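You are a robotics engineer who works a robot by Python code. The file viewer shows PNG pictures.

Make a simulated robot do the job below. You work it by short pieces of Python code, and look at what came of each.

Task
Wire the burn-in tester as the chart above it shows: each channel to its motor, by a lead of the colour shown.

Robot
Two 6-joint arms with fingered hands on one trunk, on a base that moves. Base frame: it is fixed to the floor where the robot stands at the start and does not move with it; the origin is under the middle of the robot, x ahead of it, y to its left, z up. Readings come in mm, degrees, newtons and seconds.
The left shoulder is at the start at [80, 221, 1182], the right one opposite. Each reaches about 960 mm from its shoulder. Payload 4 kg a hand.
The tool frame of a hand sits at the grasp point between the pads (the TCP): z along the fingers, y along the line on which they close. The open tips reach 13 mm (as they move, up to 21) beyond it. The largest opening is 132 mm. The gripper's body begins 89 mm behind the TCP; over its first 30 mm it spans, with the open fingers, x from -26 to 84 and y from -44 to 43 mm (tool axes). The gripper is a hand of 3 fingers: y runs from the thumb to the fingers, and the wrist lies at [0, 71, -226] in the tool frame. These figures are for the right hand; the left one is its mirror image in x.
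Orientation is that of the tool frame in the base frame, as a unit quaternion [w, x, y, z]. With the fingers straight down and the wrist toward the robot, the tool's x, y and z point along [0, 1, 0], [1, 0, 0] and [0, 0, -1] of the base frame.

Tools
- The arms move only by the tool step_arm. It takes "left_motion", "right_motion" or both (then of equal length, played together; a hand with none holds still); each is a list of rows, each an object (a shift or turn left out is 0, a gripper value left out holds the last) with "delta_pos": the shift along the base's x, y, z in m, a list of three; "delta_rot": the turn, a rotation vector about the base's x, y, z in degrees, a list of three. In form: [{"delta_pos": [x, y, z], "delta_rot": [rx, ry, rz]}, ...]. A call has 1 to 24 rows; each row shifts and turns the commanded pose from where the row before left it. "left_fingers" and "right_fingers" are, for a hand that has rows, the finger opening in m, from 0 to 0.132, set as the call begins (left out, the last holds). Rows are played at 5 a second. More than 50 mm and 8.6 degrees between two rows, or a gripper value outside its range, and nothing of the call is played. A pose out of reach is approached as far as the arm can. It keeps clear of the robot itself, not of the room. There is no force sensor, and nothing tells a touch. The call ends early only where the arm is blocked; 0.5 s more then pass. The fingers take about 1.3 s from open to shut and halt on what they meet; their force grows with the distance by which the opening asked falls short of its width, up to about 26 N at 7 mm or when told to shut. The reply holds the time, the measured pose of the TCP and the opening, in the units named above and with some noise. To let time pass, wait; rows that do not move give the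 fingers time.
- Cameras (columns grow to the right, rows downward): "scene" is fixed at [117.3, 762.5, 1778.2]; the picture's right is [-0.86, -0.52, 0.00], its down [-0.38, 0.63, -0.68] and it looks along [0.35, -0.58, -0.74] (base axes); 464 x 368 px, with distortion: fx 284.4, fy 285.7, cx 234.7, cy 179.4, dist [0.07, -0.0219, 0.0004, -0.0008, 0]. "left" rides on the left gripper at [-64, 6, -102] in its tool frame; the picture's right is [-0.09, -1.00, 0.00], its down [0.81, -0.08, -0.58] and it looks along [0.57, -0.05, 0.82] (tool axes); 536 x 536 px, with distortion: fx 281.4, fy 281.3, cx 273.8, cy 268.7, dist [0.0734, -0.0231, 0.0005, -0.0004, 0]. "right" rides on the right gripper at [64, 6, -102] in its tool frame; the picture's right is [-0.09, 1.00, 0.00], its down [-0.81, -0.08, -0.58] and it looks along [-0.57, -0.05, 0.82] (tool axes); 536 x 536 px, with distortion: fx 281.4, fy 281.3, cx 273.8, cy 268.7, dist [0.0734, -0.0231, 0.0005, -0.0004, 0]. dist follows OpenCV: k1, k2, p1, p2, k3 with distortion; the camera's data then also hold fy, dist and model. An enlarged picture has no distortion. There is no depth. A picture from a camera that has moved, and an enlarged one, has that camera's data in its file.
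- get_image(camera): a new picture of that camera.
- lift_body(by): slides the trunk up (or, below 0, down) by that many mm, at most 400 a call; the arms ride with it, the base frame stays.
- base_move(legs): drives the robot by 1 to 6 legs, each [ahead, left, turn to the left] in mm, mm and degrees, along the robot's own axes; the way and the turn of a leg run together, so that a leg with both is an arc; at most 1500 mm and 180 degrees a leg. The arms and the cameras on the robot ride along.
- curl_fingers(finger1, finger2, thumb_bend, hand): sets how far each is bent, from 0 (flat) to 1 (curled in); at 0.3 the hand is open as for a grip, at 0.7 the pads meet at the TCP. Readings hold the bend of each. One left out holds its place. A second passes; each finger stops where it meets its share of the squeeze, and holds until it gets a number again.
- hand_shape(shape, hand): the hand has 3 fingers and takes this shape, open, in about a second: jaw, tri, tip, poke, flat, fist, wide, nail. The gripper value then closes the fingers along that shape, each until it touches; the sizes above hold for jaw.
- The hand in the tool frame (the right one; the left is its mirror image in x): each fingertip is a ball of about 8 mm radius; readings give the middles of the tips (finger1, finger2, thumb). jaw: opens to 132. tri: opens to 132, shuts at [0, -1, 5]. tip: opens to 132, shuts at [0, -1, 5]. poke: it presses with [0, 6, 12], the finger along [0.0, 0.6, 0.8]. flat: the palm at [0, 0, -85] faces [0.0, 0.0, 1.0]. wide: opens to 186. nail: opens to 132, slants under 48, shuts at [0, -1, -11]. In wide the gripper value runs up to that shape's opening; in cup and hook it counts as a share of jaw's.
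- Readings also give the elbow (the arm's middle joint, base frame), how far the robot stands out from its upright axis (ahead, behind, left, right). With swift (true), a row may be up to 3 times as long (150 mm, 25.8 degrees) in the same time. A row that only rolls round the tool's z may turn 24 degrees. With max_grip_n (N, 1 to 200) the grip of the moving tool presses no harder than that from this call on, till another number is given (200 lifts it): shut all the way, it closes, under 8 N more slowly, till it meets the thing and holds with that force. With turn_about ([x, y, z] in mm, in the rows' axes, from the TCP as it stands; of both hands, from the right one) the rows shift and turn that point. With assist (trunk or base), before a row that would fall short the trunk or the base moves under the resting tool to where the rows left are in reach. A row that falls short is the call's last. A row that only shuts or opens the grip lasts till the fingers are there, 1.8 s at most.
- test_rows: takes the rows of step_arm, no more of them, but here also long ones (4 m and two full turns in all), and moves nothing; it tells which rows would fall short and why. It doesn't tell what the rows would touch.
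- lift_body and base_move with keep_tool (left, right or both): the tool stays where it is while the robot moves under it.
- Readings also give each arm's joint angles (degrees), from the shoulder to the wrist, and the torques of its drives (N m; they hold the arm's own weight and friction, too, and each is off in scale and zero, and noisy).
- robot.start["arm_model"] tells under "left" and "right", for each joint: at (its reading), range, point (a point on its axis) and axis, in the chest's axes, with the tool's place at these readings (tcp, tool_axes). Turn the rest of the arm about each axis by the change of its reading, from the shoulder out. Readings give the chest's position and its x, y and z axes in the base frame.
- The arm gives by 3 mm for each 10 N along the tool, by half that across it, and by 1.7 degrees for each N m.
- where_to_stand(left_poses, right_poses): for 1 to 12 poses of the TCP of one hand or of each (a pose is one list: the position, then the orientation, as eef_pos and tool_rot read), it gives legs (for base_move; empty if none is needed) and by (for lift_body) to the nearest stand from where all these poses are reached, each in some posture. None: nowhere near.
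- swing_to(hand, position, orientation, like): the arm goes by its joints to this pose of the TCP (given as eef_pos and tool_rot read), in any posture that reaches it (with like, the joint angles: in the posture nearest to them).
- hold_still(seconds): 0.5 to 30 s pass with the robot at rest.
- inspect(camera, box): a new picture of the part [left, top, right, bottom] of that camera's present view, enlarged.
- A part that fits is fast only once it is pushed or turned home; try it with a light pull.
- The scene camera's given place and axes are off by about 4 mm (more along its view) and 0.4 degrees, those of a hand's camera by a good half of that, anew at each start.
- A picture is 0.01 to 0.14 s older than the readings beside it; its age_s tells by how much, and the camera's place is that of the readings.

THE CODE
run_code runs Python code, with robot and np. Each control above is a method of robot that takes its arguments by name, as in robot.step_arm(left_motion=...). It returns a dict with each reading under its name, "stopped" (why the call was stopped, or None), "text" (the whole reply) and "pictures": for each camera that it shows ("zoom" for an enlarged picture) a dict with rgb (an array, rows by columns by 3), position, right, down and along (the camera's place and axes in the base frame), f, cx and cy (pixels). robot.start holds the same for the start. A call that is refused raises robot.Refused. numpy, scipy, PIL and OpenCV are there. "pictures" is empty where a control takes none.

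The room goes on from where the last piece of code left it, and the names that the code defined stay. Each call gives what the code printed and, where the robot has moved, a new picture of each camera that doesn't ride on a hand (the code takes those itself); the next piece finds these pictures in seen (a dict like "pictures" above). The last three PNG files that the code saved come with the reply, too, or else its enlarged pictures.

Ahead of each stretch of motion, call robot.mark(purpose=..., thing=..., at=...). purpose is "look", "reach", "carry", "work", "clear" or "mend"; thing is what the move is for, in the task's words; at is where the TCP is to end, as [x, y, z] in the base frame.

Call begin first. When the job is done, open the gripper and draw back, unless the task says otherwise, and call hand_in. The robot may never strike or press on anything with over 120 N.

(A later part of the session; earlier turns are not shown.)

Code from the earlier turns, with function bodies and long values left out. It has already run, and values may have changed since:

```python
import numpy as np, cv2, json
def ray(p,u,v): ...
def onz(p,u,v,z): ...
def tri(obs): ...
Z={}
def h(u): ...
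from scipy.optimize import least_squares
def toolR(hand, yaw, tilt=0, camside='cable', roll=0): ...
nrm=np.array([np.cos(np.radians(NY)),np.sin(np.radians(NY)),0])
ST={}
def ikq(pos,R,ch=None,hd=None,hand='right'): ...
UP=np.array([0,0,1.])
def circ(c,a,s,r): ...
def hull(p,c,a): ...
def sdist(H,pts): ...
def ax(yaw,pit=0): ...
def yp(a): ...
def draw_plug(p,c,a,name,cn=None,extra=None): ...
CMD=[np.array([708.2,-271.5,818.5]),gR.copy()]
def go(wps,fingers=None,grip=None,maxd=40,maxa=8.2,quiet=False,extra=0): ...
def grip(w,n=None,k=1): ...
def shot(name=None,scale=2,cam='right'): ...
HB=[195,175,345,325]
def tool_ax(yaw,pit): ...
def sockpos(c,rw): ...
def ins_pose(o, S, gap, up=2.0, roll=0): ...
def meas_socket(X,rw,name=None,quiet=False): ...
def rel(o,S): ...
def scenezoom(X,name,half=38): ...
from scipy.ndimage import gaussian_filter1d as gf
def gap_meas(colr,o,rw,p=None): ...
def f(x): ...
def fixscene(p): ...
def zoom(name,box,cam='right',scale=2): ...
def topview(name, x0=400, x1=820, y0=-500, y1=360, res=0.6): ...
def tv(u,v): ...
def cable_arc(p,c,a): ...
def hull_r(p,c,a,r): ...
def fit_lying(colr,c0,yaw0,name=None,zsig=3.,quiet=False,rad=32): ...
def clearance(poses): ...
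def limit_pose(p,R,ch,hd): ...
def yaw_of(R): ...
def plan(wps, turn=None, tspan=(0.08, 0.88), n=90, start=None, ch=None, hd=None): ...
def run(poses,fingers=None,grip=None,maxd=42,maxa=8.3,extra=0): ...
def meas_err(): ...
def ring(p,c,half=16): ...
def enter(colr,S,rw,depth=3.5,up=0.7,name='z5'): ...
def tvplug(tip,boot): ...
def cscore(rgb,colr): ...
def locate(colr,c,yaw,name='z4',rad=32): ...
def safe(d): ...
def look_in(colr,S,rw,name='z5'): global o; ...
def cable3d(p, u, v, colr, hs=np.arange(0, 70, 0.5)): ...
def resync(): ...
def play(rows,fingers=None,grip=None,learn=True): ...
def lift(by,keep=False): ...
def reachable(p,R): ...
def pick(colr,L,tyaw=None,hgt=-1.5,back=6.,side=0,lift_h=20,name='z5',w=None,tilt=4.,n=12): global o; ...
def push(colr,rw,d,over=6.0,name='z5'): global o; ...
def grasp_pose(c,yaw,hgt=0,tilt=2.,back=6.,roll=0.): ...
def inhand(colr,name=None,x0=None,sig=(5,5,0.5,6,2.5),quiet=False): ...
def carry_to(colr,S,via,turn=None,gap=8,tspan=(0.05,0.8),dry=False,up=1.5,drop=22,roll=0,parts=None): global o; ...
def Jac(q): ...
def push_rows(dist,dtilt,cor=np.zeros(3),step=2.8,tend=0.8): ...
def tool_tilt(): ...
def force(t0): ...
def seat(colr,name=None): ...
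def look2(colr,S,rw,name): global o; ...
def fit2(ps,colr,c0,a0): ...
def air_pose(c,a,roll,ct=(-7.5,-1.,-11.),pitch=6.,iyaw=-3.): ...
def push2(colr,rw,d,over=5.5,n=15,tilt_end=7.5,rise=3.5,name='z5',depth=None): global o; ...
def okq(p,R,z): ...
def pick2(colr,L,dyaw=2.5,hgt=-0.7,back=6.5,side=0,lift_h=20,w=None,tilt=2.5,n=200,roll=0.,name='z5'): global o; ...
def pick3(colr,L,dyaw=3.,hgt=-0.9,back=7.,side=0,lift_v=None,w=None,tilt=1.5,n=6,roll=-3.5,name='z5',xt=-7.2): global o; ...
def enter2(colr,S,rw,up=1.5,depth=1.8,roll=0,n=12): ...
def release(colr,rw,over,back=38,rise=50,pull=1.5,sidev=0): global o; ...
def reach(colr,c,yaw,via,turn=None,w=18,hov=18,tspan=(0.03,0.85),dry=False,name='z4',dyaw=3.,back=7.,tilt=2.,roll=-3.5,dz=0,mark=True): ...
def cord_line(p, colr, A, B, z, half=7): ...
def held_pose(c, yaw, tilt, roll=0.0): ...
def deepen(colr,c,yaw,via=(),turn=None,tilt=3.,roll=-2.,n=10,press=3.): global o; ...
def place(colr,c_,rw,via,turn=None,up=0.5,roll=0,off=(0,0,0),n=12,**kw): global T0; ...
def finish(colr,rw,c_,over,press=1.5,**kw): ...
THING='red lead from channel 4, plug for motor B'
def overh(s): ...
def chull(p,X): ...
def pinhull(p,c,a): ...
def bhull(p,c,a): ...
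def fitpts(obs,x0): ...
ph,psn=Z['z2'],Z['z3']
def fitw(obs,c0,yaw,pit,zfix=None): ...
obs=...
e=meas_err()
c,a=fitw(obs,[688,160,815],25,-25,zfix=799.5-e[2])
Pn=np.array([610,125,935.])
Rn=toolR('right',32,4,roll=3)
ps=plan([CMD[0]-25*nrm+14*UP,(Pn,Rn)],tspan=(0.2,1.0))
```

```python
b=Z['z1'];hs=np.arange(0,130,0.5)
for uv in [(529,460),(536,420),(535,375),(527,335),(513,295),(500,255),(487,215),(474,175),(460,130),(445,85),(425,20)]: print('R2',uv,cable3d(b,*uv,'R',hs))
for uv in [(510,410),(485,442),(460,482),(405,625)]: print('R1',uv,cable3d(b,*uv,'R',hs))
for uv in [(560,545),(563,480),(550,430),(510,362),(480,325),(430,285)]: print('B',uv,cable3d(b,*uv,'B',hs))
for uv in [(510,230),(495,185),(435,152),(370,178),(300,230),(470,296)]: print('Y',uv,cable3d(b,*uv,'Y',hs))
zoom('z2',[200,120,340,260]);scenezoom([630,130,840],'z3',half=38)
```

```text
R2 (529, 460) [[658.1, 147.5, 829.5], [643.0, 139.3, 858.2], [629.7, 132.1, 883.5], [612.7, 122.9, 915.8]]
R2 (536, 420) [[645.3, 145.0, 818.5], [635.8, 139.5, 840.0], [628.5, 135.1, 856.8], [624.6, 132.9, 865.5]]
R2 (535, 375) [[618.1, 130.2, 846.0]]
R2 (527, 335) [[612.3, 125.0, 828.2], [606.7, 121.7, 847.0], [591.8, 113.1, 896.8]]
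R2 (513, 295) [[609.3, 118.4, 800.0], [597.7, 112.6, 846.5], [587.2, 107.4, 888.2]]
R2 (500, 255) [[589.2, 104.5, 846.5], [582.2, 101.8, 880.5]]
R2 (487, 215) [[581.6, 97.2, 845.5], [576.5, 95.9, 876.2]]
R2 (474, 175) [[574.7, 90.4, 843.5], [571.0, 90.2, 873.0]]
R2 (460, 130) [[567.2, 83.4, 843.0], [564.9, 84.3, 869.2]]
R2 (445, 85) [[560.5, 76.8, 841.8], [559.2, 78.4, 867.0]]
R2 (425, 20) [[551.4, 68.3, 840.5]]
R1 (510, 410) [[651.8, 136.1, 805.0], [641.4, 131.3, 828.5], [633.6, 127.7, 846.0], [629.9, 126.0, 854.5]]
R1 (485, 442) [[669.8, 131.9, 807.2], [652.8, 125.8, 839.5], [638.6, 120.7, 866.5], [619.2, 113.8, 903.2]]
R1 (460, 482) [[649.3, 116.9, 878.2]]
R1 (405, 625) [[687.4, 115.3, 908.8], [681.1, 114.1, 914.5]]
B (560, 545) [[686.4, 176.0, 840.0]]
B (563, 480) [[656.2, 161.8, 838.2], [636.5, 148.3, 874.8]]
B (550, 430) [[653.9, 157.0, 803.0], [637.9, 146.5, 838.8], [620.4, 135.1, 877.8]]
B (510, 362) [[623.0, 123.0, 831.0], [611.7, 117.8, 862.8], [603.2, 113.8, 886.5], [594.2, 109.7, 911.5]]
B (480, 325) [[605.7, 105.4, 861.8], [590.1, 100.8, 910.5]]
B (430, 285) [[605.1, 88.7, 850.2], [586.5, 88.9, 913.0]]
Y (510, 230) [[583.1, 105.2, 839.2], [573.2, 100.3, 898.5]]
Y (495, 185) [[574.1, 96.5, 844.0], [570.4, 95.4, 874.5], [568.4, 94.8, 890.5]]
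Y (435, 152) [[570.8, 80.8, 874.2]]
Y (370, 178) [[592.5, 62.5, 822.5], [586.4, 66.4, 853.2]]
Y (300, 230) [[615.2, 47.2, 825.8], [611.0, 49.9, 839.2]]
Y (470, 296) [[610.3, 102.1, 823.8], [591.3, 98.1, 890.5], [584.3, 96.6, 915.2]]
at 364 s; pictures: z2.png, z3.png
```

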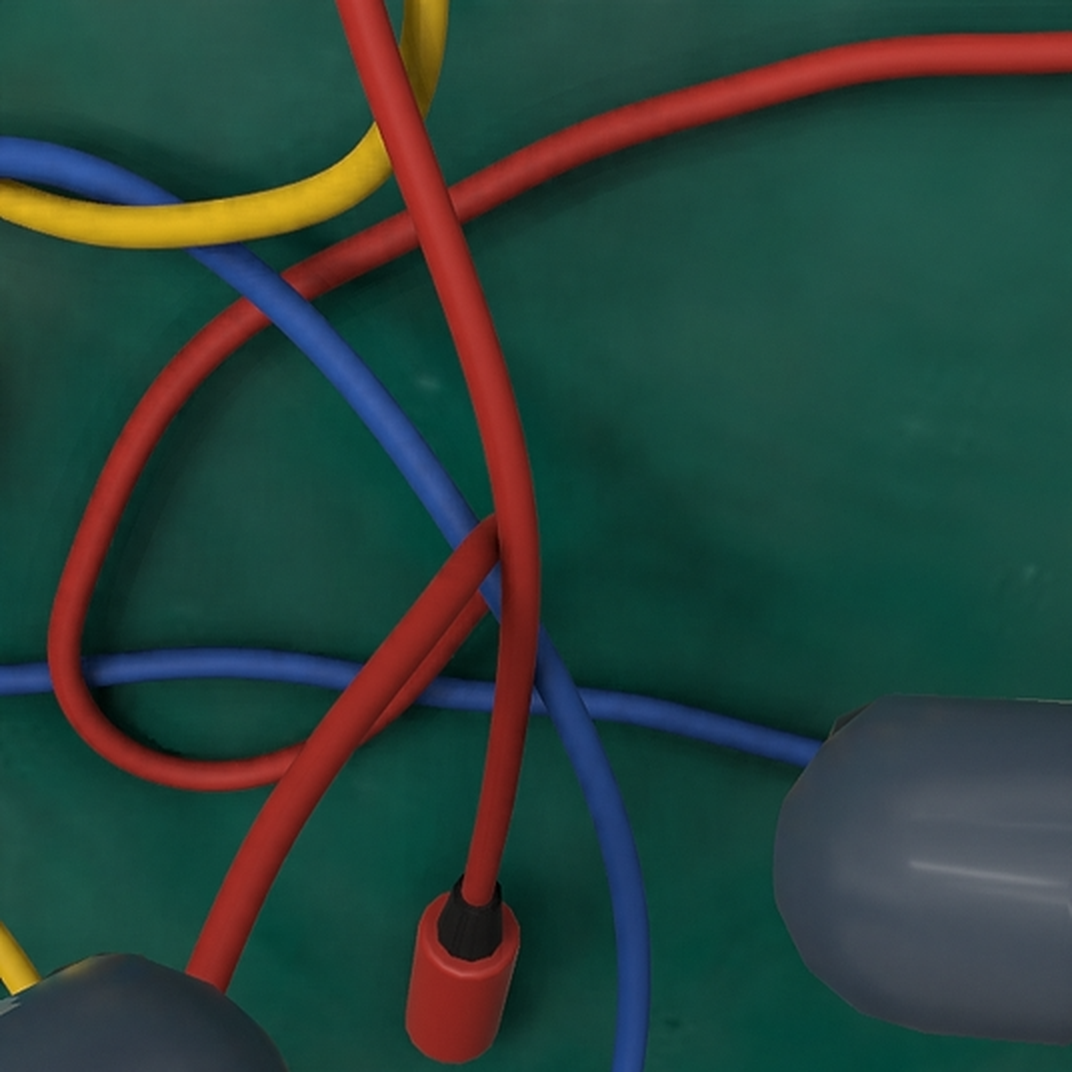

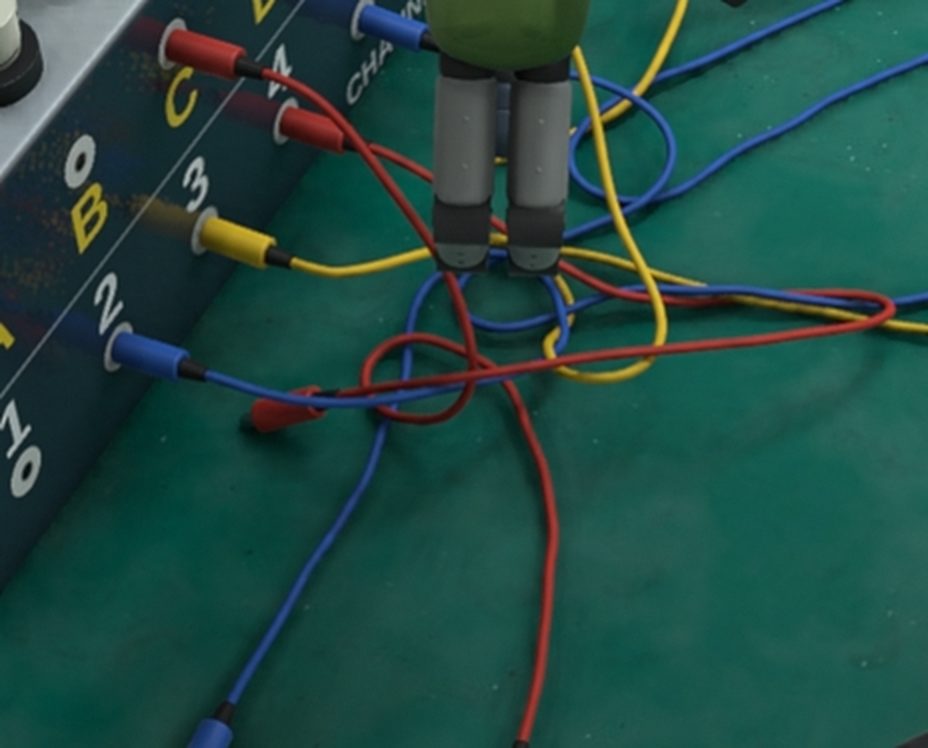

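```python
Cc=np.array([605.5,120.5,847.]);Rc=toolR('right',41,0,roll=3);e=meas_err()
Pc=Cc-e*[0,0,1]-Rc@np.array([0,-0.5,-13.5])
print(Pc,ikq(Pc,Rc).round(0))
ps=plan([Pc+UP*45,(Pc+UP*3,Rc)],tspan=(0.,0.6))
robot.mark(purpose='mend',thing=THING,at=Pc.tolist())
run(ps,fingers=17,grip=200,maxd=26,extra=1)
p=zoom('z2',HB);shot('z1');scenezoom(Cc,'z3',half=38)
im=p['rgb'];cs=gf(cscore(im,'R').astype(float),0.8)
for r_ in range(20,520,50):
    m=np.where(cs[r_]>0)[0];runs=np.split(m,np.where(np.diff(m)>1)[0]+1)
    for q in runs:
        if len(q)>15:
            w=len(q);dist=3.6*p['f']/w;o_,d_=ray(p,q.mean(),r_);X=o_+d_*dist/(d_@p['along']);print(r_,w,(CMD[1].T@(X-CMD[0])).round(1))
print(ST['right_fingertips'])
```

```text
[604.71 121.41 834.28] [-29.  12.  74. -37. -91. -81.]
plan: turn 9, margin 8 jump 0, most lean 5, end off 0.0, clearance 93, lowest 839 [-29.  11.  75. -37. -92. -81.]
t 365.0 rows 4 cmd [604.71 121.41 837.28] meas-cmd [-1.61 -0.41 -1.58] [ 0.11 -0.12  0.47] w 17.2 [-29.  11.  75. -37. -92. -81.]
20 39 [ 32.9  -1.4 -10. ]
70 38 [ 28.2  -1.4 -10.3]
120 39 [ 25.2  -0.8 -15.3]
120 51 [ 32.2  19.7 -35.9]
170 96 [ 45.5   4.7 -68.4]
220 30 [  5.5 -16.1   4.1]
220 35 [ 12.5  -0.6 -11.2]
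270 33 [  7.3 -25.9  -8.8]
270 34 [  6.6  -0.  -11.5]
320 33 [  0.4   0.4 -11.9]
370 32 [ -6.2   0.5 -12.3]
420 24 [-34.1 -12.9  13.7]
420 48 [ 13.6   1.7 -44.7]
470 102 [ 38.5  -2.4 -76.6]
470 33 [-12.6  -4.3 -21.3]
470 28 [-26.4  -1.9  -6.7]
[[11.8, 15.9, -10.5], [-11.5, 16.1, -10.9], [-0.1, -17.5, -11.8]]
at 365 s; pictures: scene, z2.png, z1.png, z3.png
```

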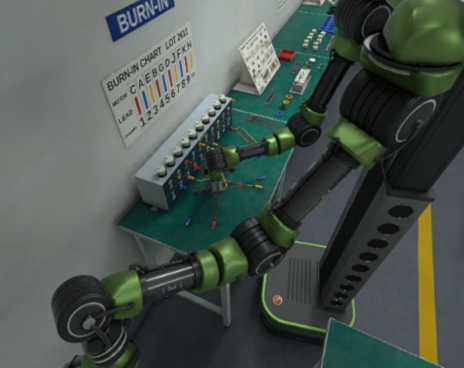

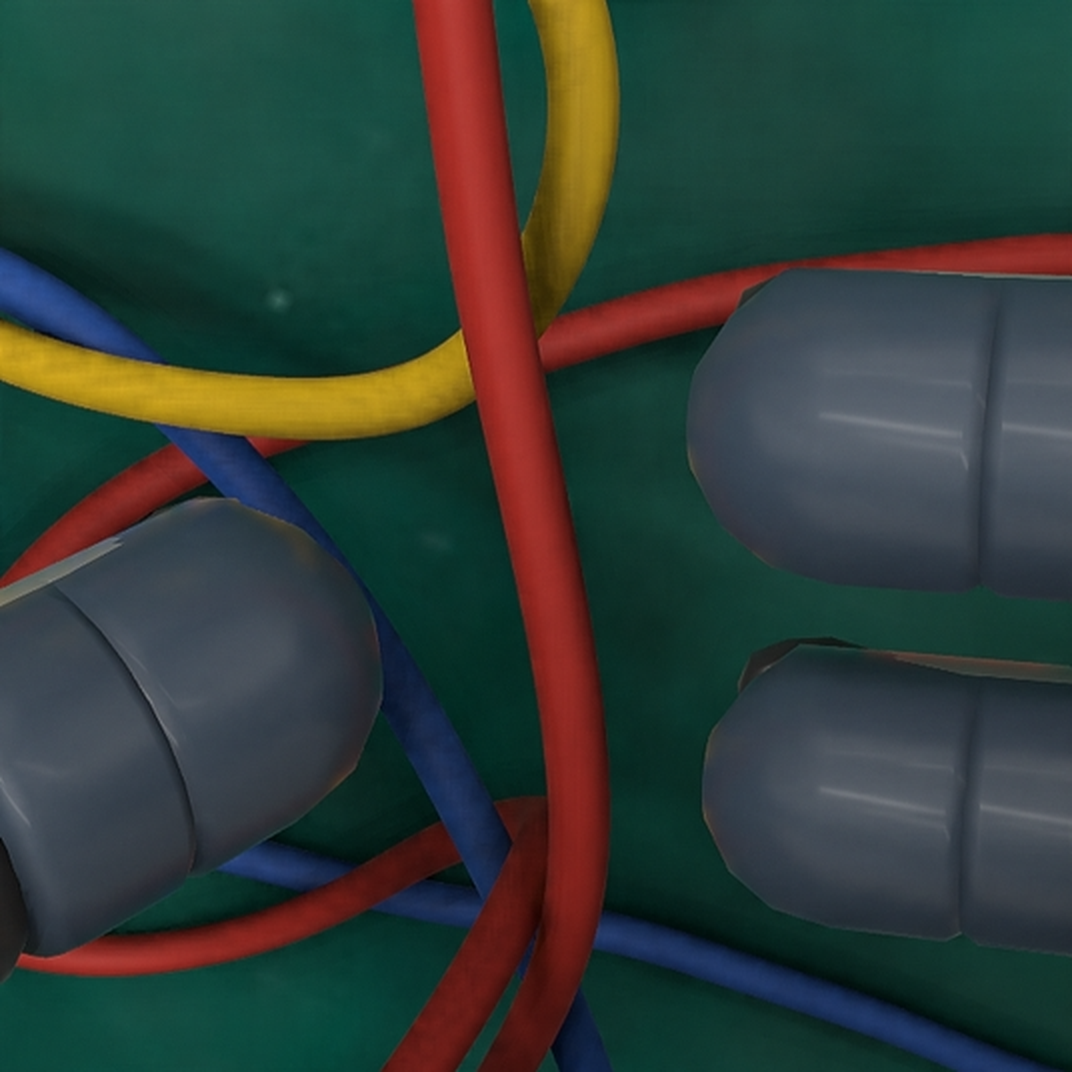

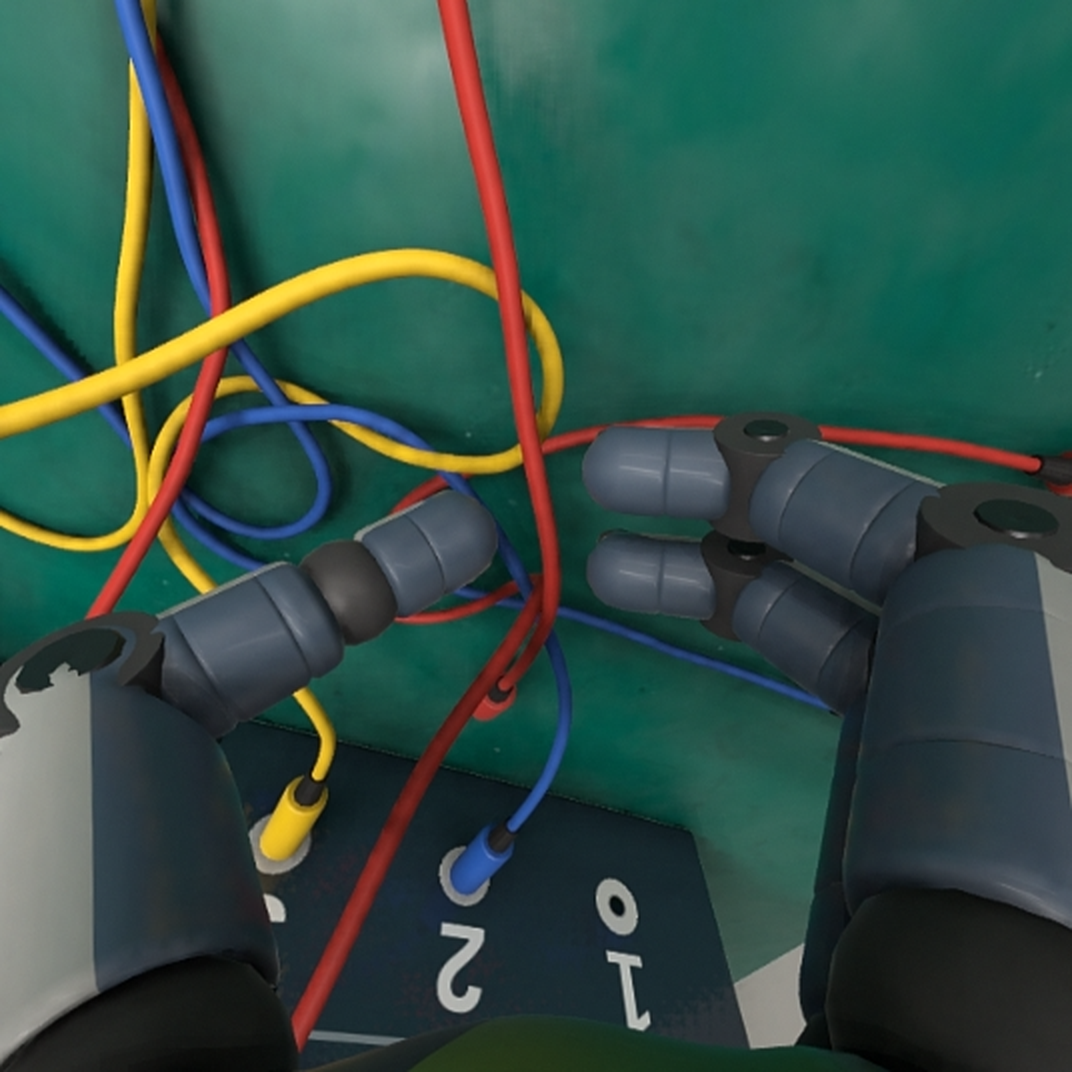

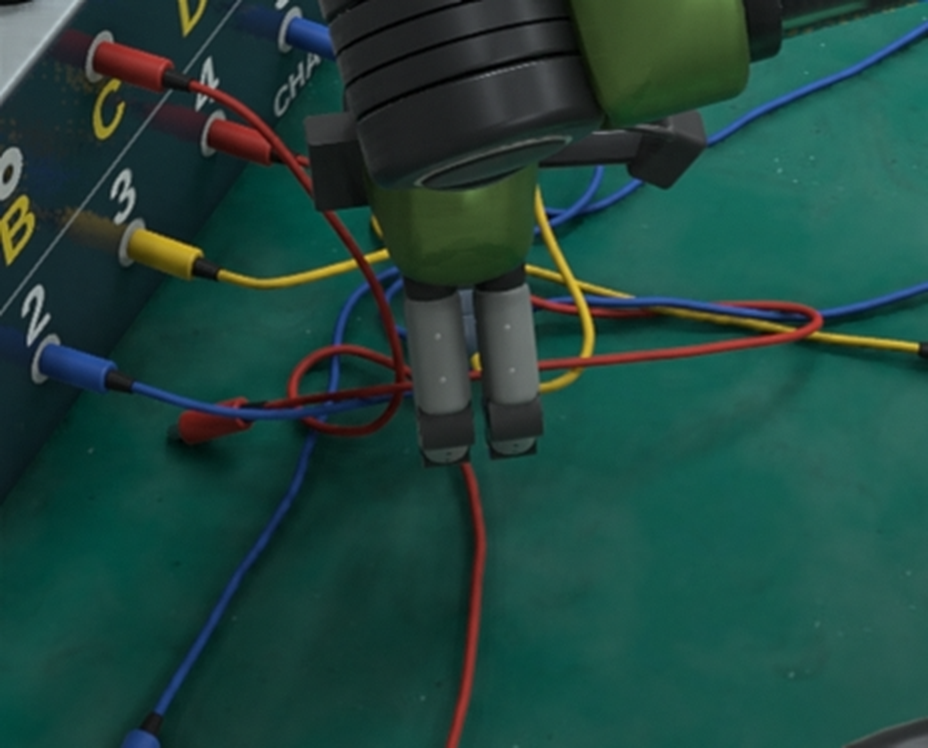

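```python
go([(CMD[0]-UP*2.5,CMD[1])],maxd=5,quiet=True)
grip(1.5,5);zoom('z2',HB)
go([(CMD[0]+UP*22,CMD[1])],maxd=9)
zoom('z3',HB);shot('z1');print(ST['right_fingertips'])
```

```text
t 367.0 w 0.1 [[12.3, 4.9, -10.1], [-11.8, 7.0, -10.2], [0.2, -7.7, -10.8]] meas-cmd [-1.41 -0.01 -0.88]
t 368.3 cmd [604.71 121.41 856.78] meas-cmd [-1.31  0.39  0.32] [ 0.15 -0.23  0.57] w 0.1
[[11.8, 6.6, -9.2], [-12.6, 6.8, -9.5], [0.1, -6.6, -11.2]]
at 368 s; pictures: scene, z2.png, z3.png, z1.png
```

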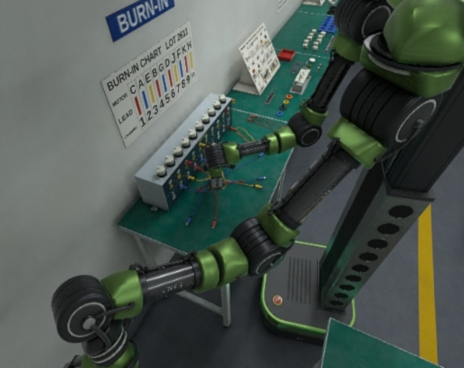

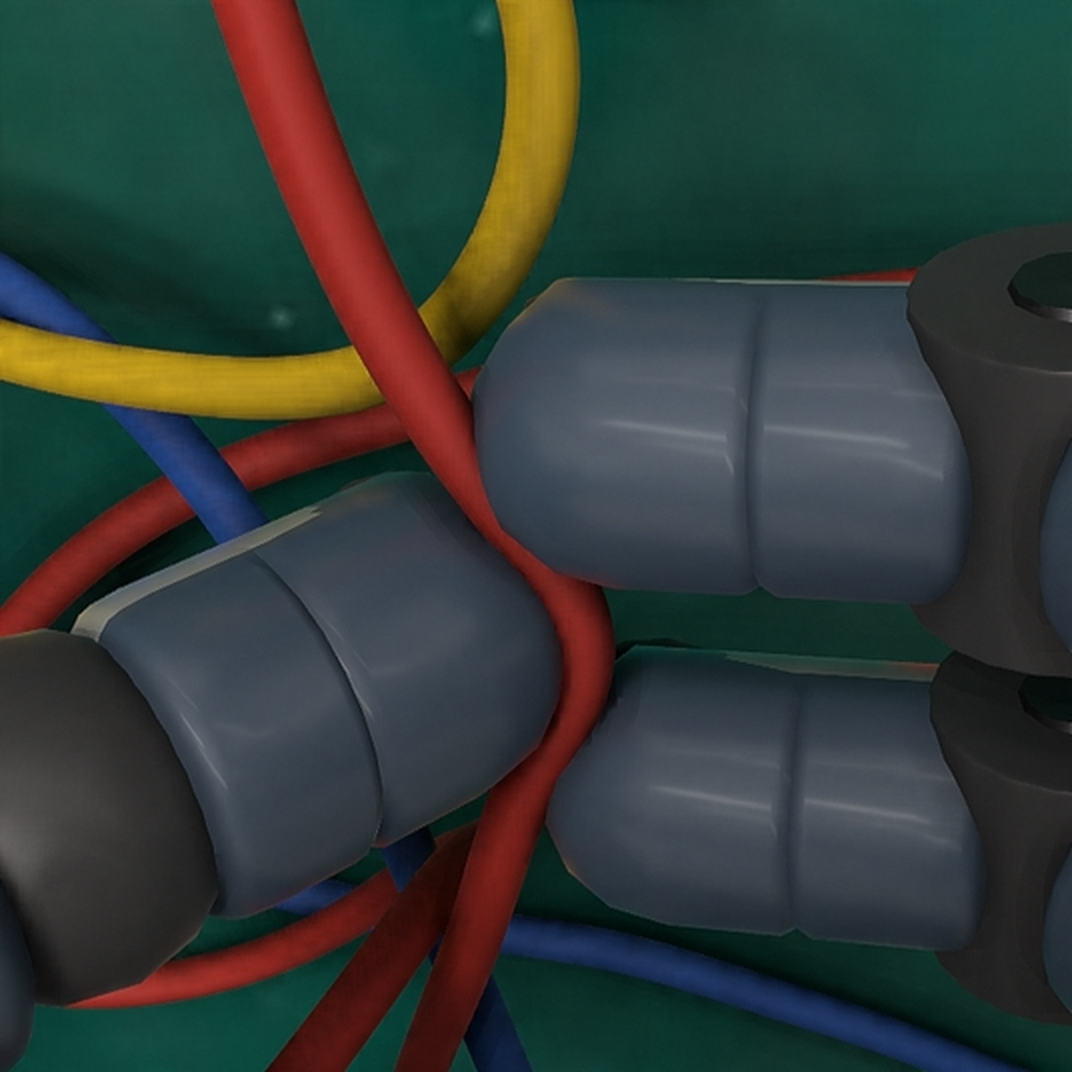

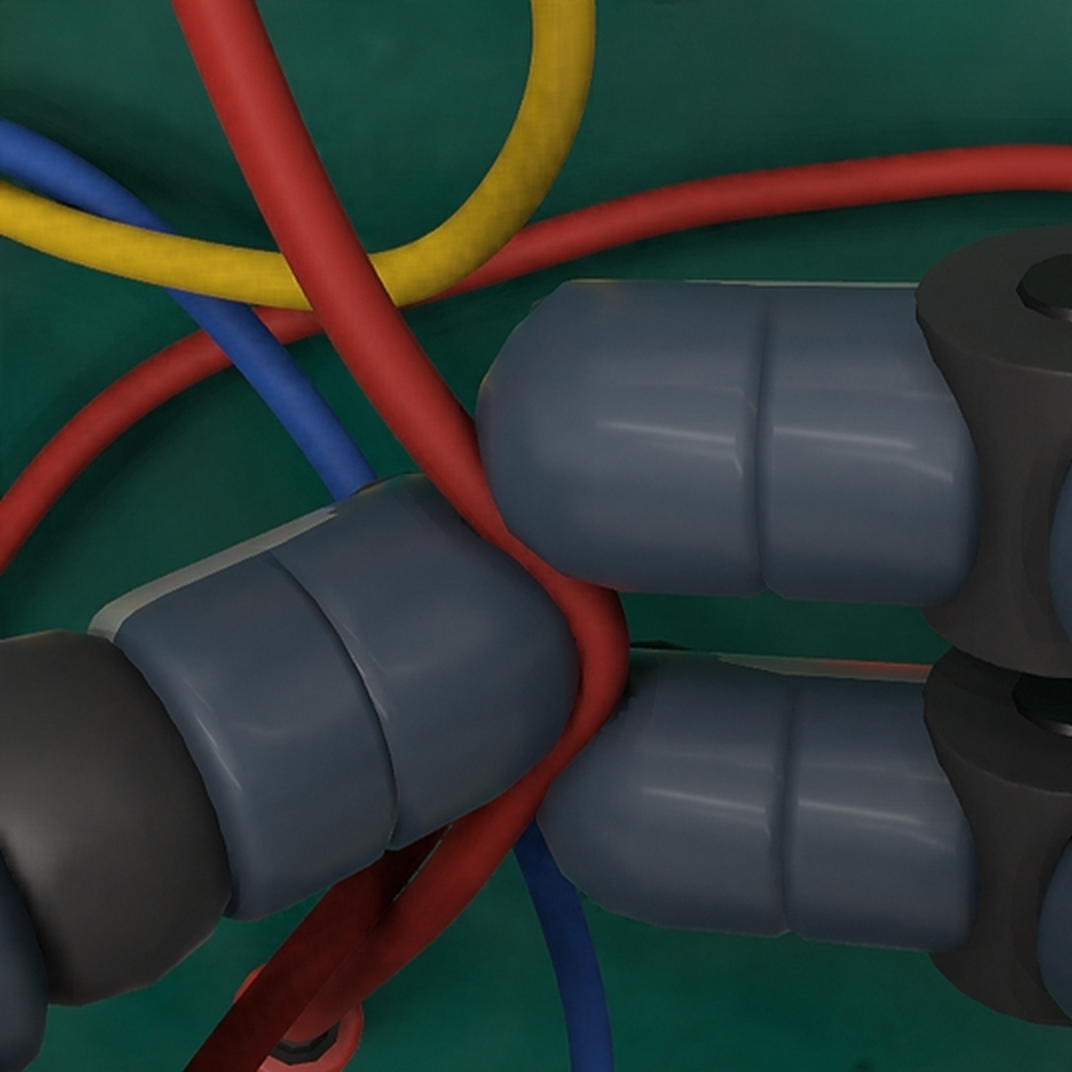

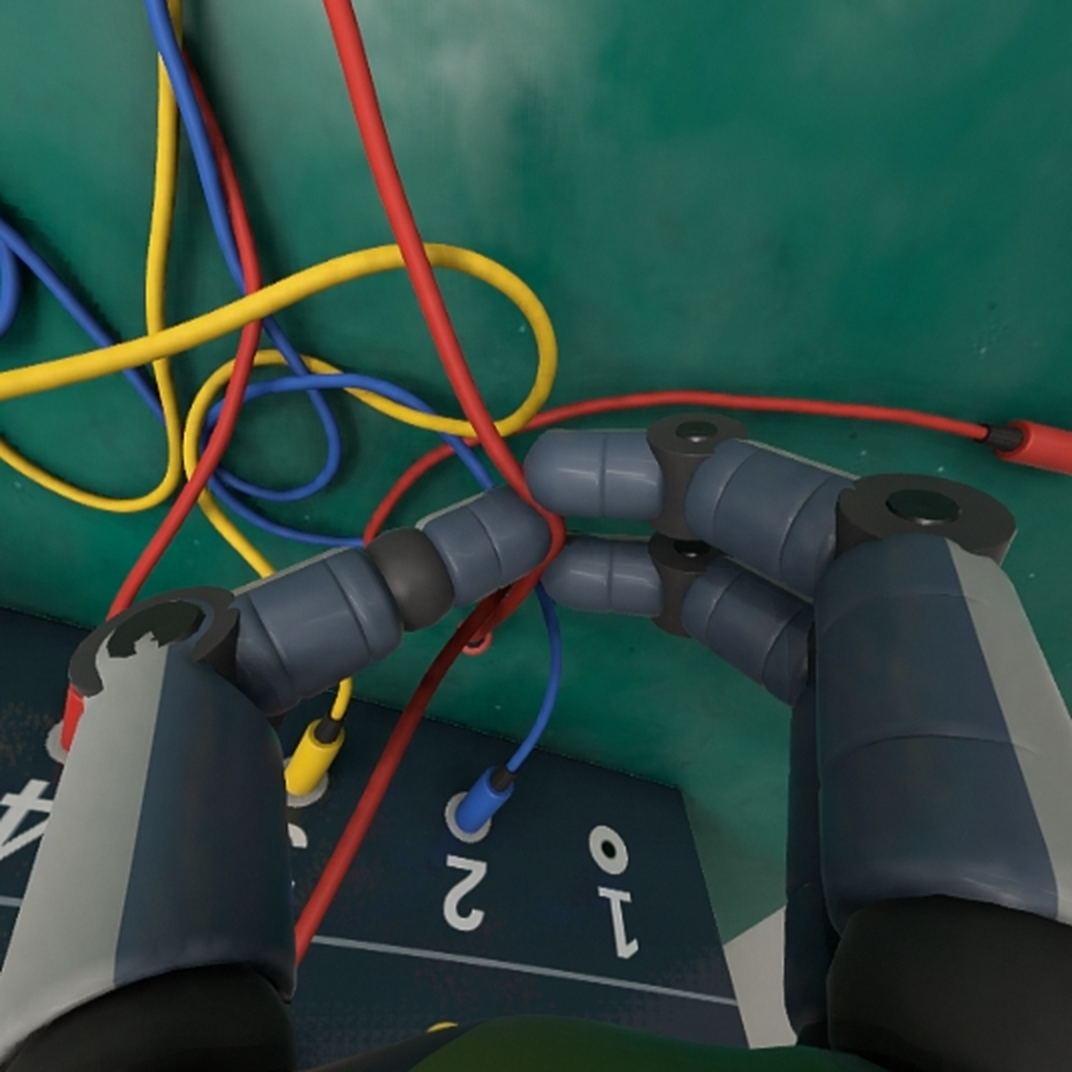

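```python
P1=np.array([560,158,915.]);R1=toolR('right',62,8,roll=3)
ps=plan([[600,130,895],[585,148,918],(P1,R1)],tspan=(0.0,0.6))
robot.mark(purpose='mend',thing=THING,at=[545,150,815])
run(ps,maxd=18,extra=2)
shot('z1');scenezoom([600,170,860],'z3',half=42);zoom('z2',HB)
```

```text
plan: turn 21, margin 20 jump 0, most lean 9, end off 0.0, clearance 87, lowest 859 [-36.   3.  98. -36. -89. -96.]
t 369.9 rows 6 cmd [560. 158. 915.] meas-cmd [-1.4 -0.3 -0.8] [ 0.34 -0.46  0.52] w 0.1 [-36.   3.  98. -36. -89. -96.]
at 371 s; pictures: scene, z1.png, z3.png, z2.png
```

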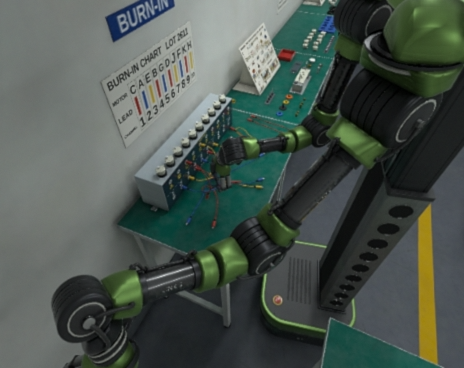

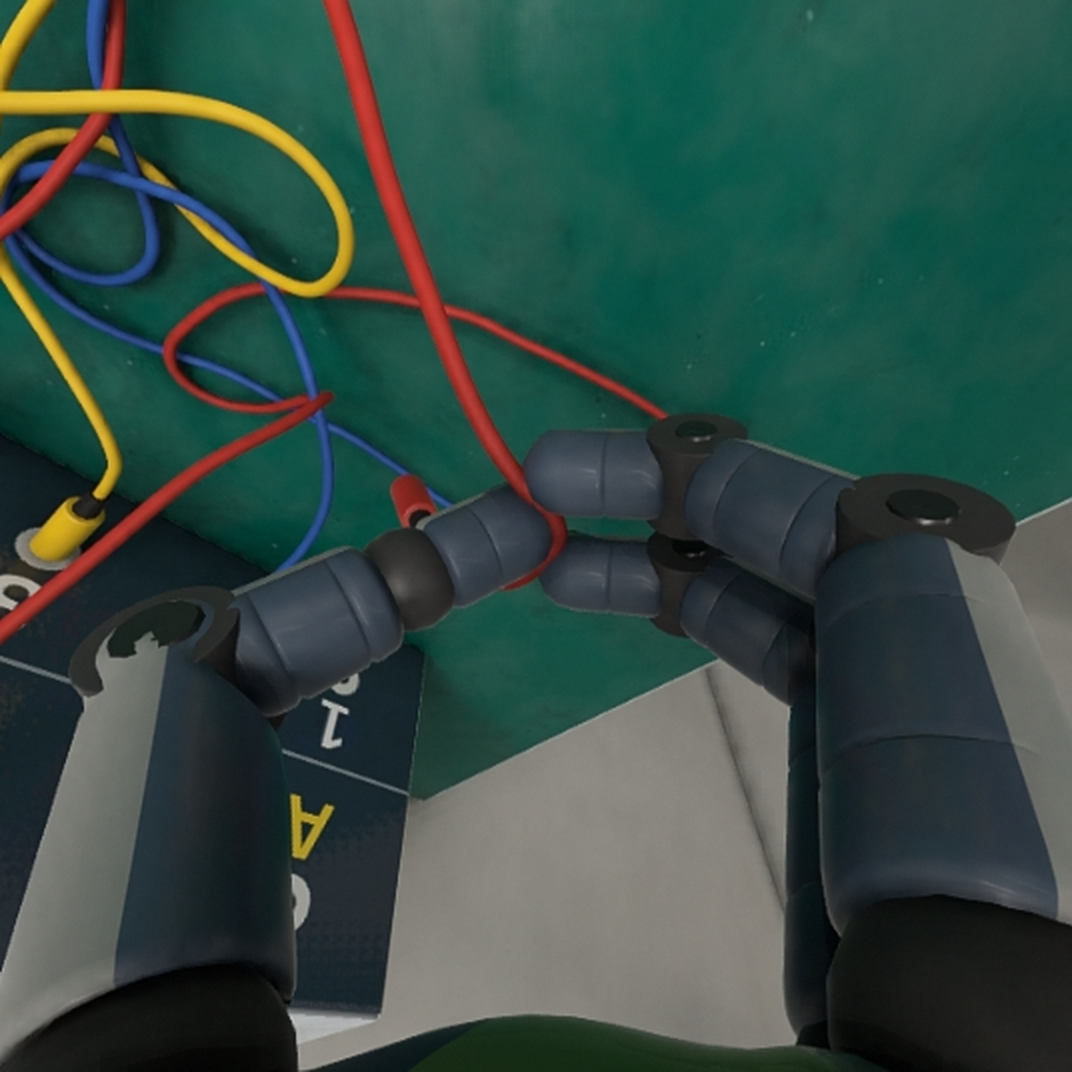

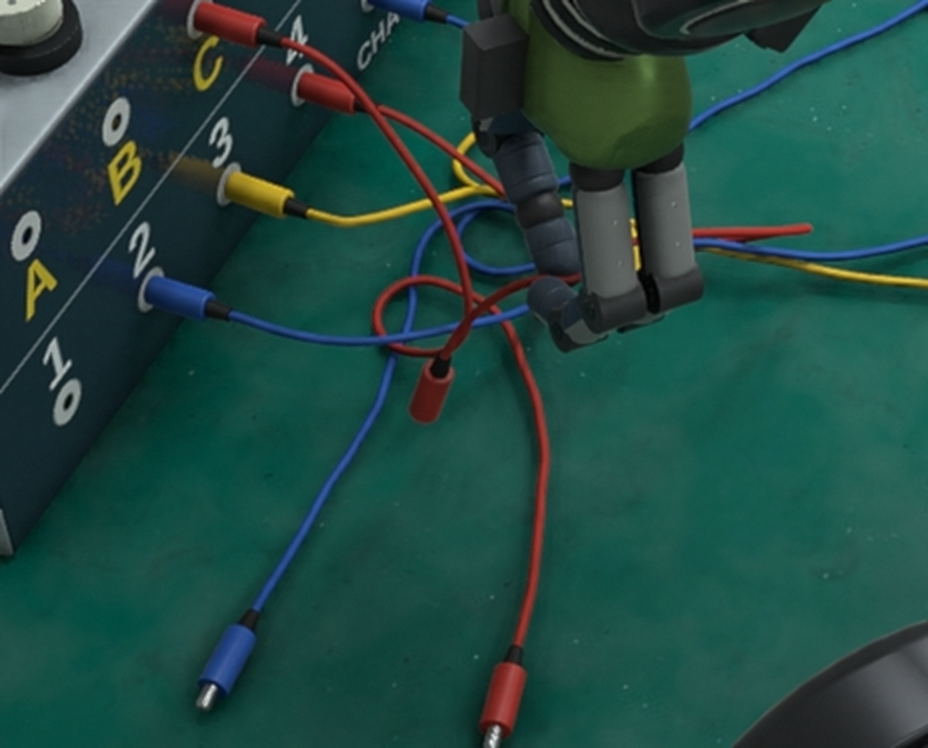

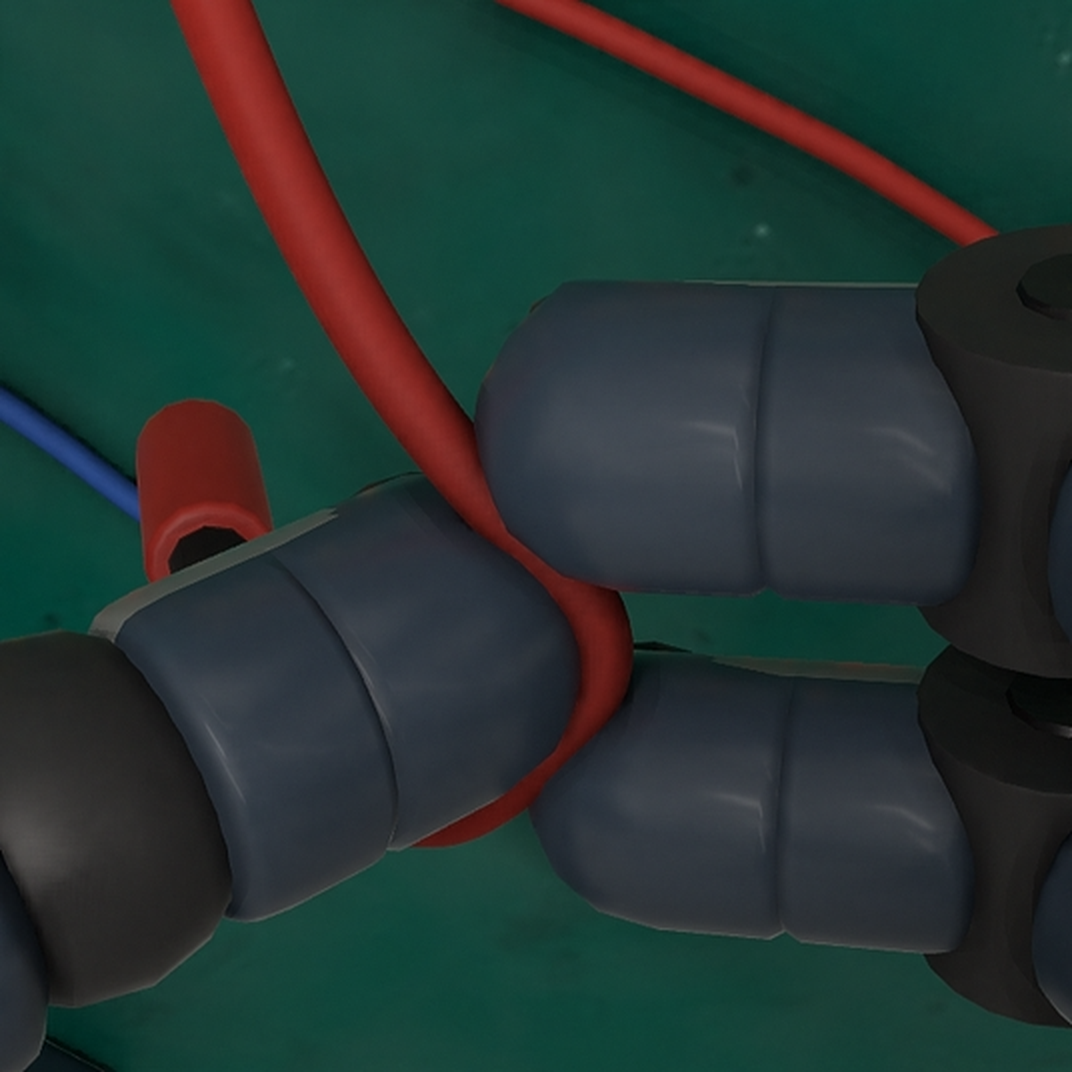

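```python
A,_=tri([(Z['z2'],h(208),h(560)),(Z['z3'],h(438),h(370))]);B,_2=tri([(Z['z2'],h(193),h(445)),(Z['z3'],h(426),h(410))])
a=(B-A)/np.linalg.norm(B-A);print(A,_,B,_2,yp(a),B+a*9)
b=Z['z1']
print([onz(b,h(u),h(v),801.5).round(0) for u,v in [(400,298),(480,320),(560,358),(650,410),(340,432),(400,470),(440,498)]])
```

```text
[607.38 177.34 865.16] [0.3788923144970184, 0.37889231449689026] [613.5  179.8  840.04] [0.3610910795370161, 0.36109107953691766] (np.float64(21.851862357682894), np.float64(-75.29782675402797)) [615.62 180.65 831.34]
[array([596., 133., 802.]), array([578., 154., 802.]), array([562., 183., 802.]), array([543., 224., 802.]), array([654., 158., 802.]), array([648., 186., 802.]), array([644., 208., 802.])]
at 371 s; pictures: none, as the robot has not moved
```

```python
Tp=np.array([622,206.]);u_=lambda y:ax(y)[:2]
W=[np.r_[Tp-60*u_(22),887],np.r_[Tp-76*u_(25),860],np.r_[Tp-93*u_(28),834]]
Pe=np.r_[Tp-101*u_(30),816];Re=toolR('right',60,-2,roll=3)
ps=plan(W+[(Pe,Re)],tspan=(0.2,1.0));run(ps,maxd=18,extra=1)
shot('z1');scenezoom([590,180,815],'z3',half=38)
```

```text
plan: turn -1, margin 26 jump 0, most lean 9, end off 0.0, clearance 110, lowest 818 [-39.   8.  75. -37. -86. -88.]
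t 373.1 rows 7 cmd [534.53 155.5  816.  ] meas-cmd [ 0.07  0.2  -1.8 ] [ 0.42 -0.45  0.6 ] w 0.1 [-39.   8.  76. -37. -85. -88.]
at 373 s; pictures: scene, z1.png, z3.png
```

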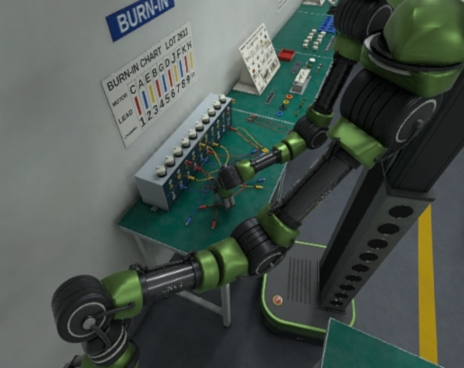

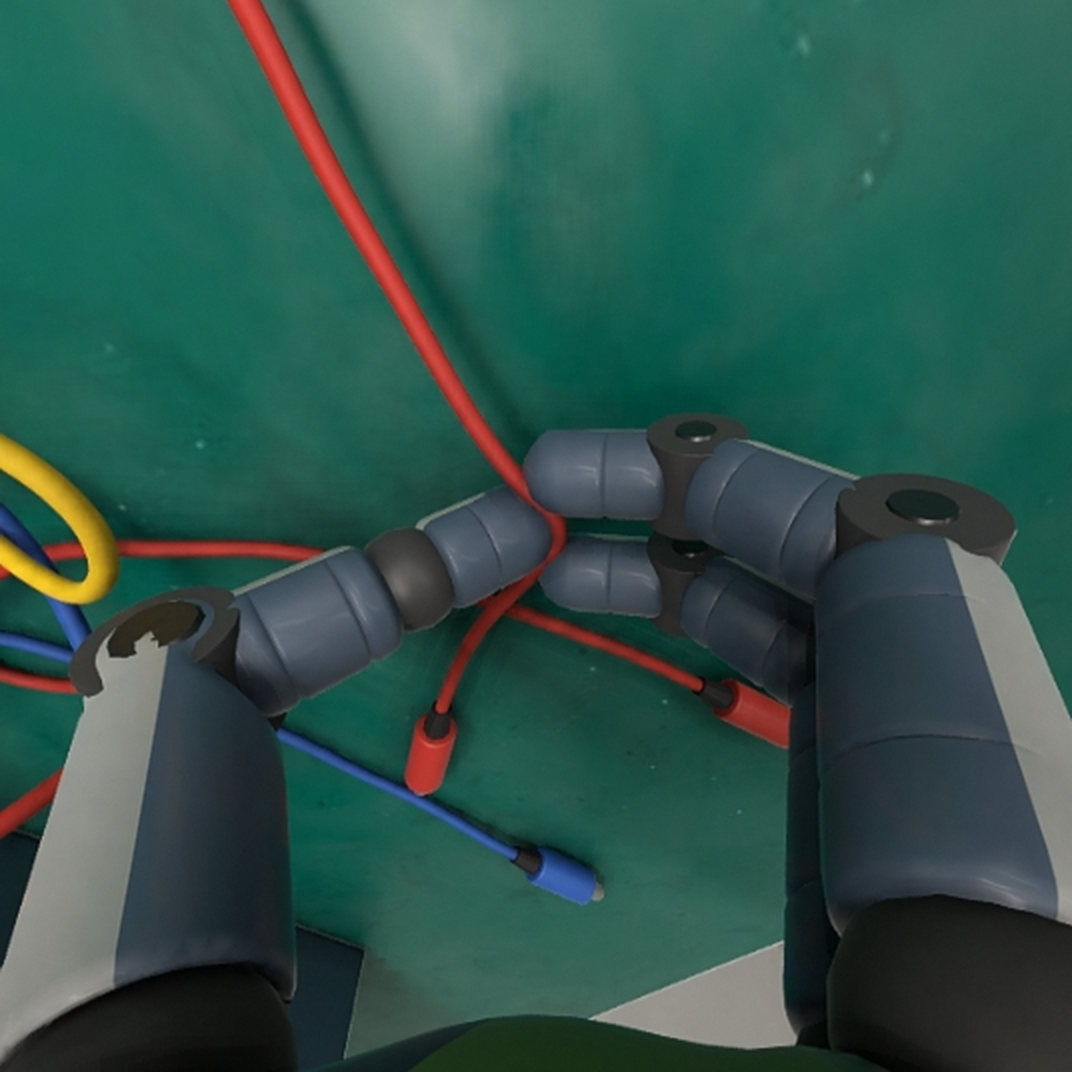

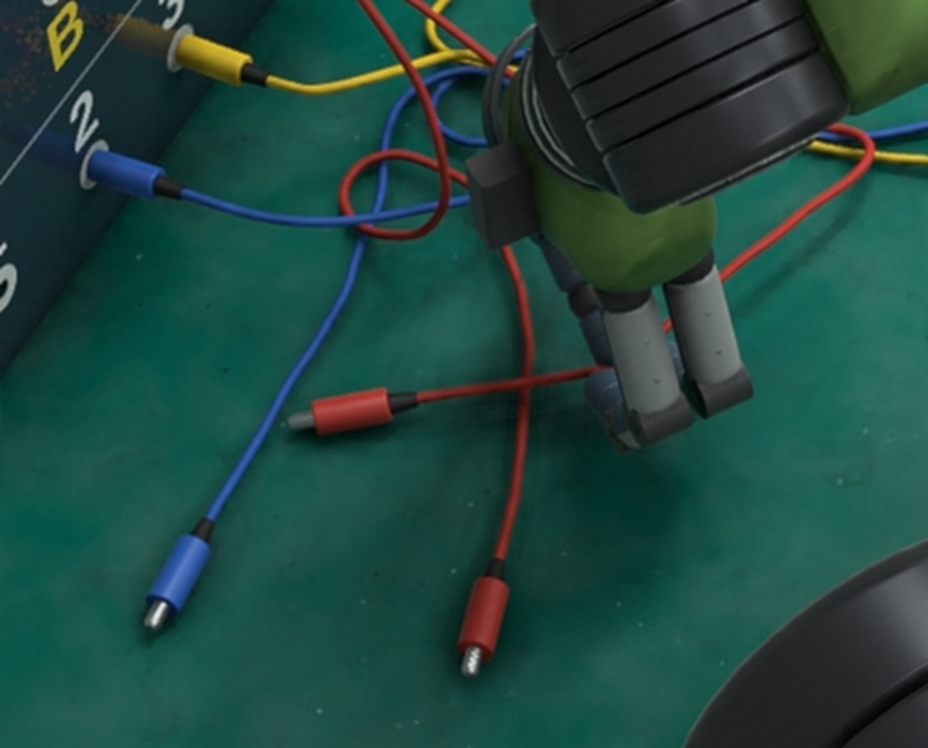

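```python
b=Z['z1'];Tt=onz(b,h(420),h(790),805.5);Tb=onz(b,h(437),h(728),809);c=(Tt+Tb)/2;c[2]=805.5;yaw=yp(Tt-Tb)[0];print(c,yaw)
play([{'delta_pos':[0,0,0]}],18,200)
go([(CMD[0]+UP*16+ax(yaw)*10,CMD[1])],maxd=20,quiet=True)
L0=fit_lying('R',c,yaw,'z2',zsig=0.5)
c,yaw=L0['c'],L0['yaw']
gp,gR=grasp_pose(c,yaw+3,18,2.5,5.,roll=-3.5)
robot.mark(purpose='mend',thing=THING,at=(gp-UP*18).tolist())
ps=plan([(CMD[0]+gp)/2+UP*6,(gp,gR)],tspan=(0.0,0.9));run(ps,maxd=25,extra=1)
L=locate('R',c,yaw,'z4');shot('z1');scenezoom(c,'z3',half=38)
```

```text
[620.67 213.6  805.5 ] 39.443792597859485
lying [616.26 213.78 805.63] yaw 37.8 dr 0.19 inl 0.84 n 223 in tool [-82.78 -39.46  21.46]
plan: turn -19, margin 25 jump 1, most lean 4, end off 0.0, clearance 78, lowest 817 [-37.  28.  45. -42. -87. -64.]
t 376.3 rows 4 cmd [612.89 210.59 815.33] meas-cmd [ 0.11 -0.99  0.07] [ 0.24 -0.37  0.74] w 18.5 [-38.  27.  47. -42. -87. -65.]
lying [612.65 211.74 805.88] yaw 37.8 dr 0.17 inl 0.83 n 233 in tool [-0.16  1.6   9.39]
at 376 s; pictures: scene, z4.png, z1.png, z3.png
```

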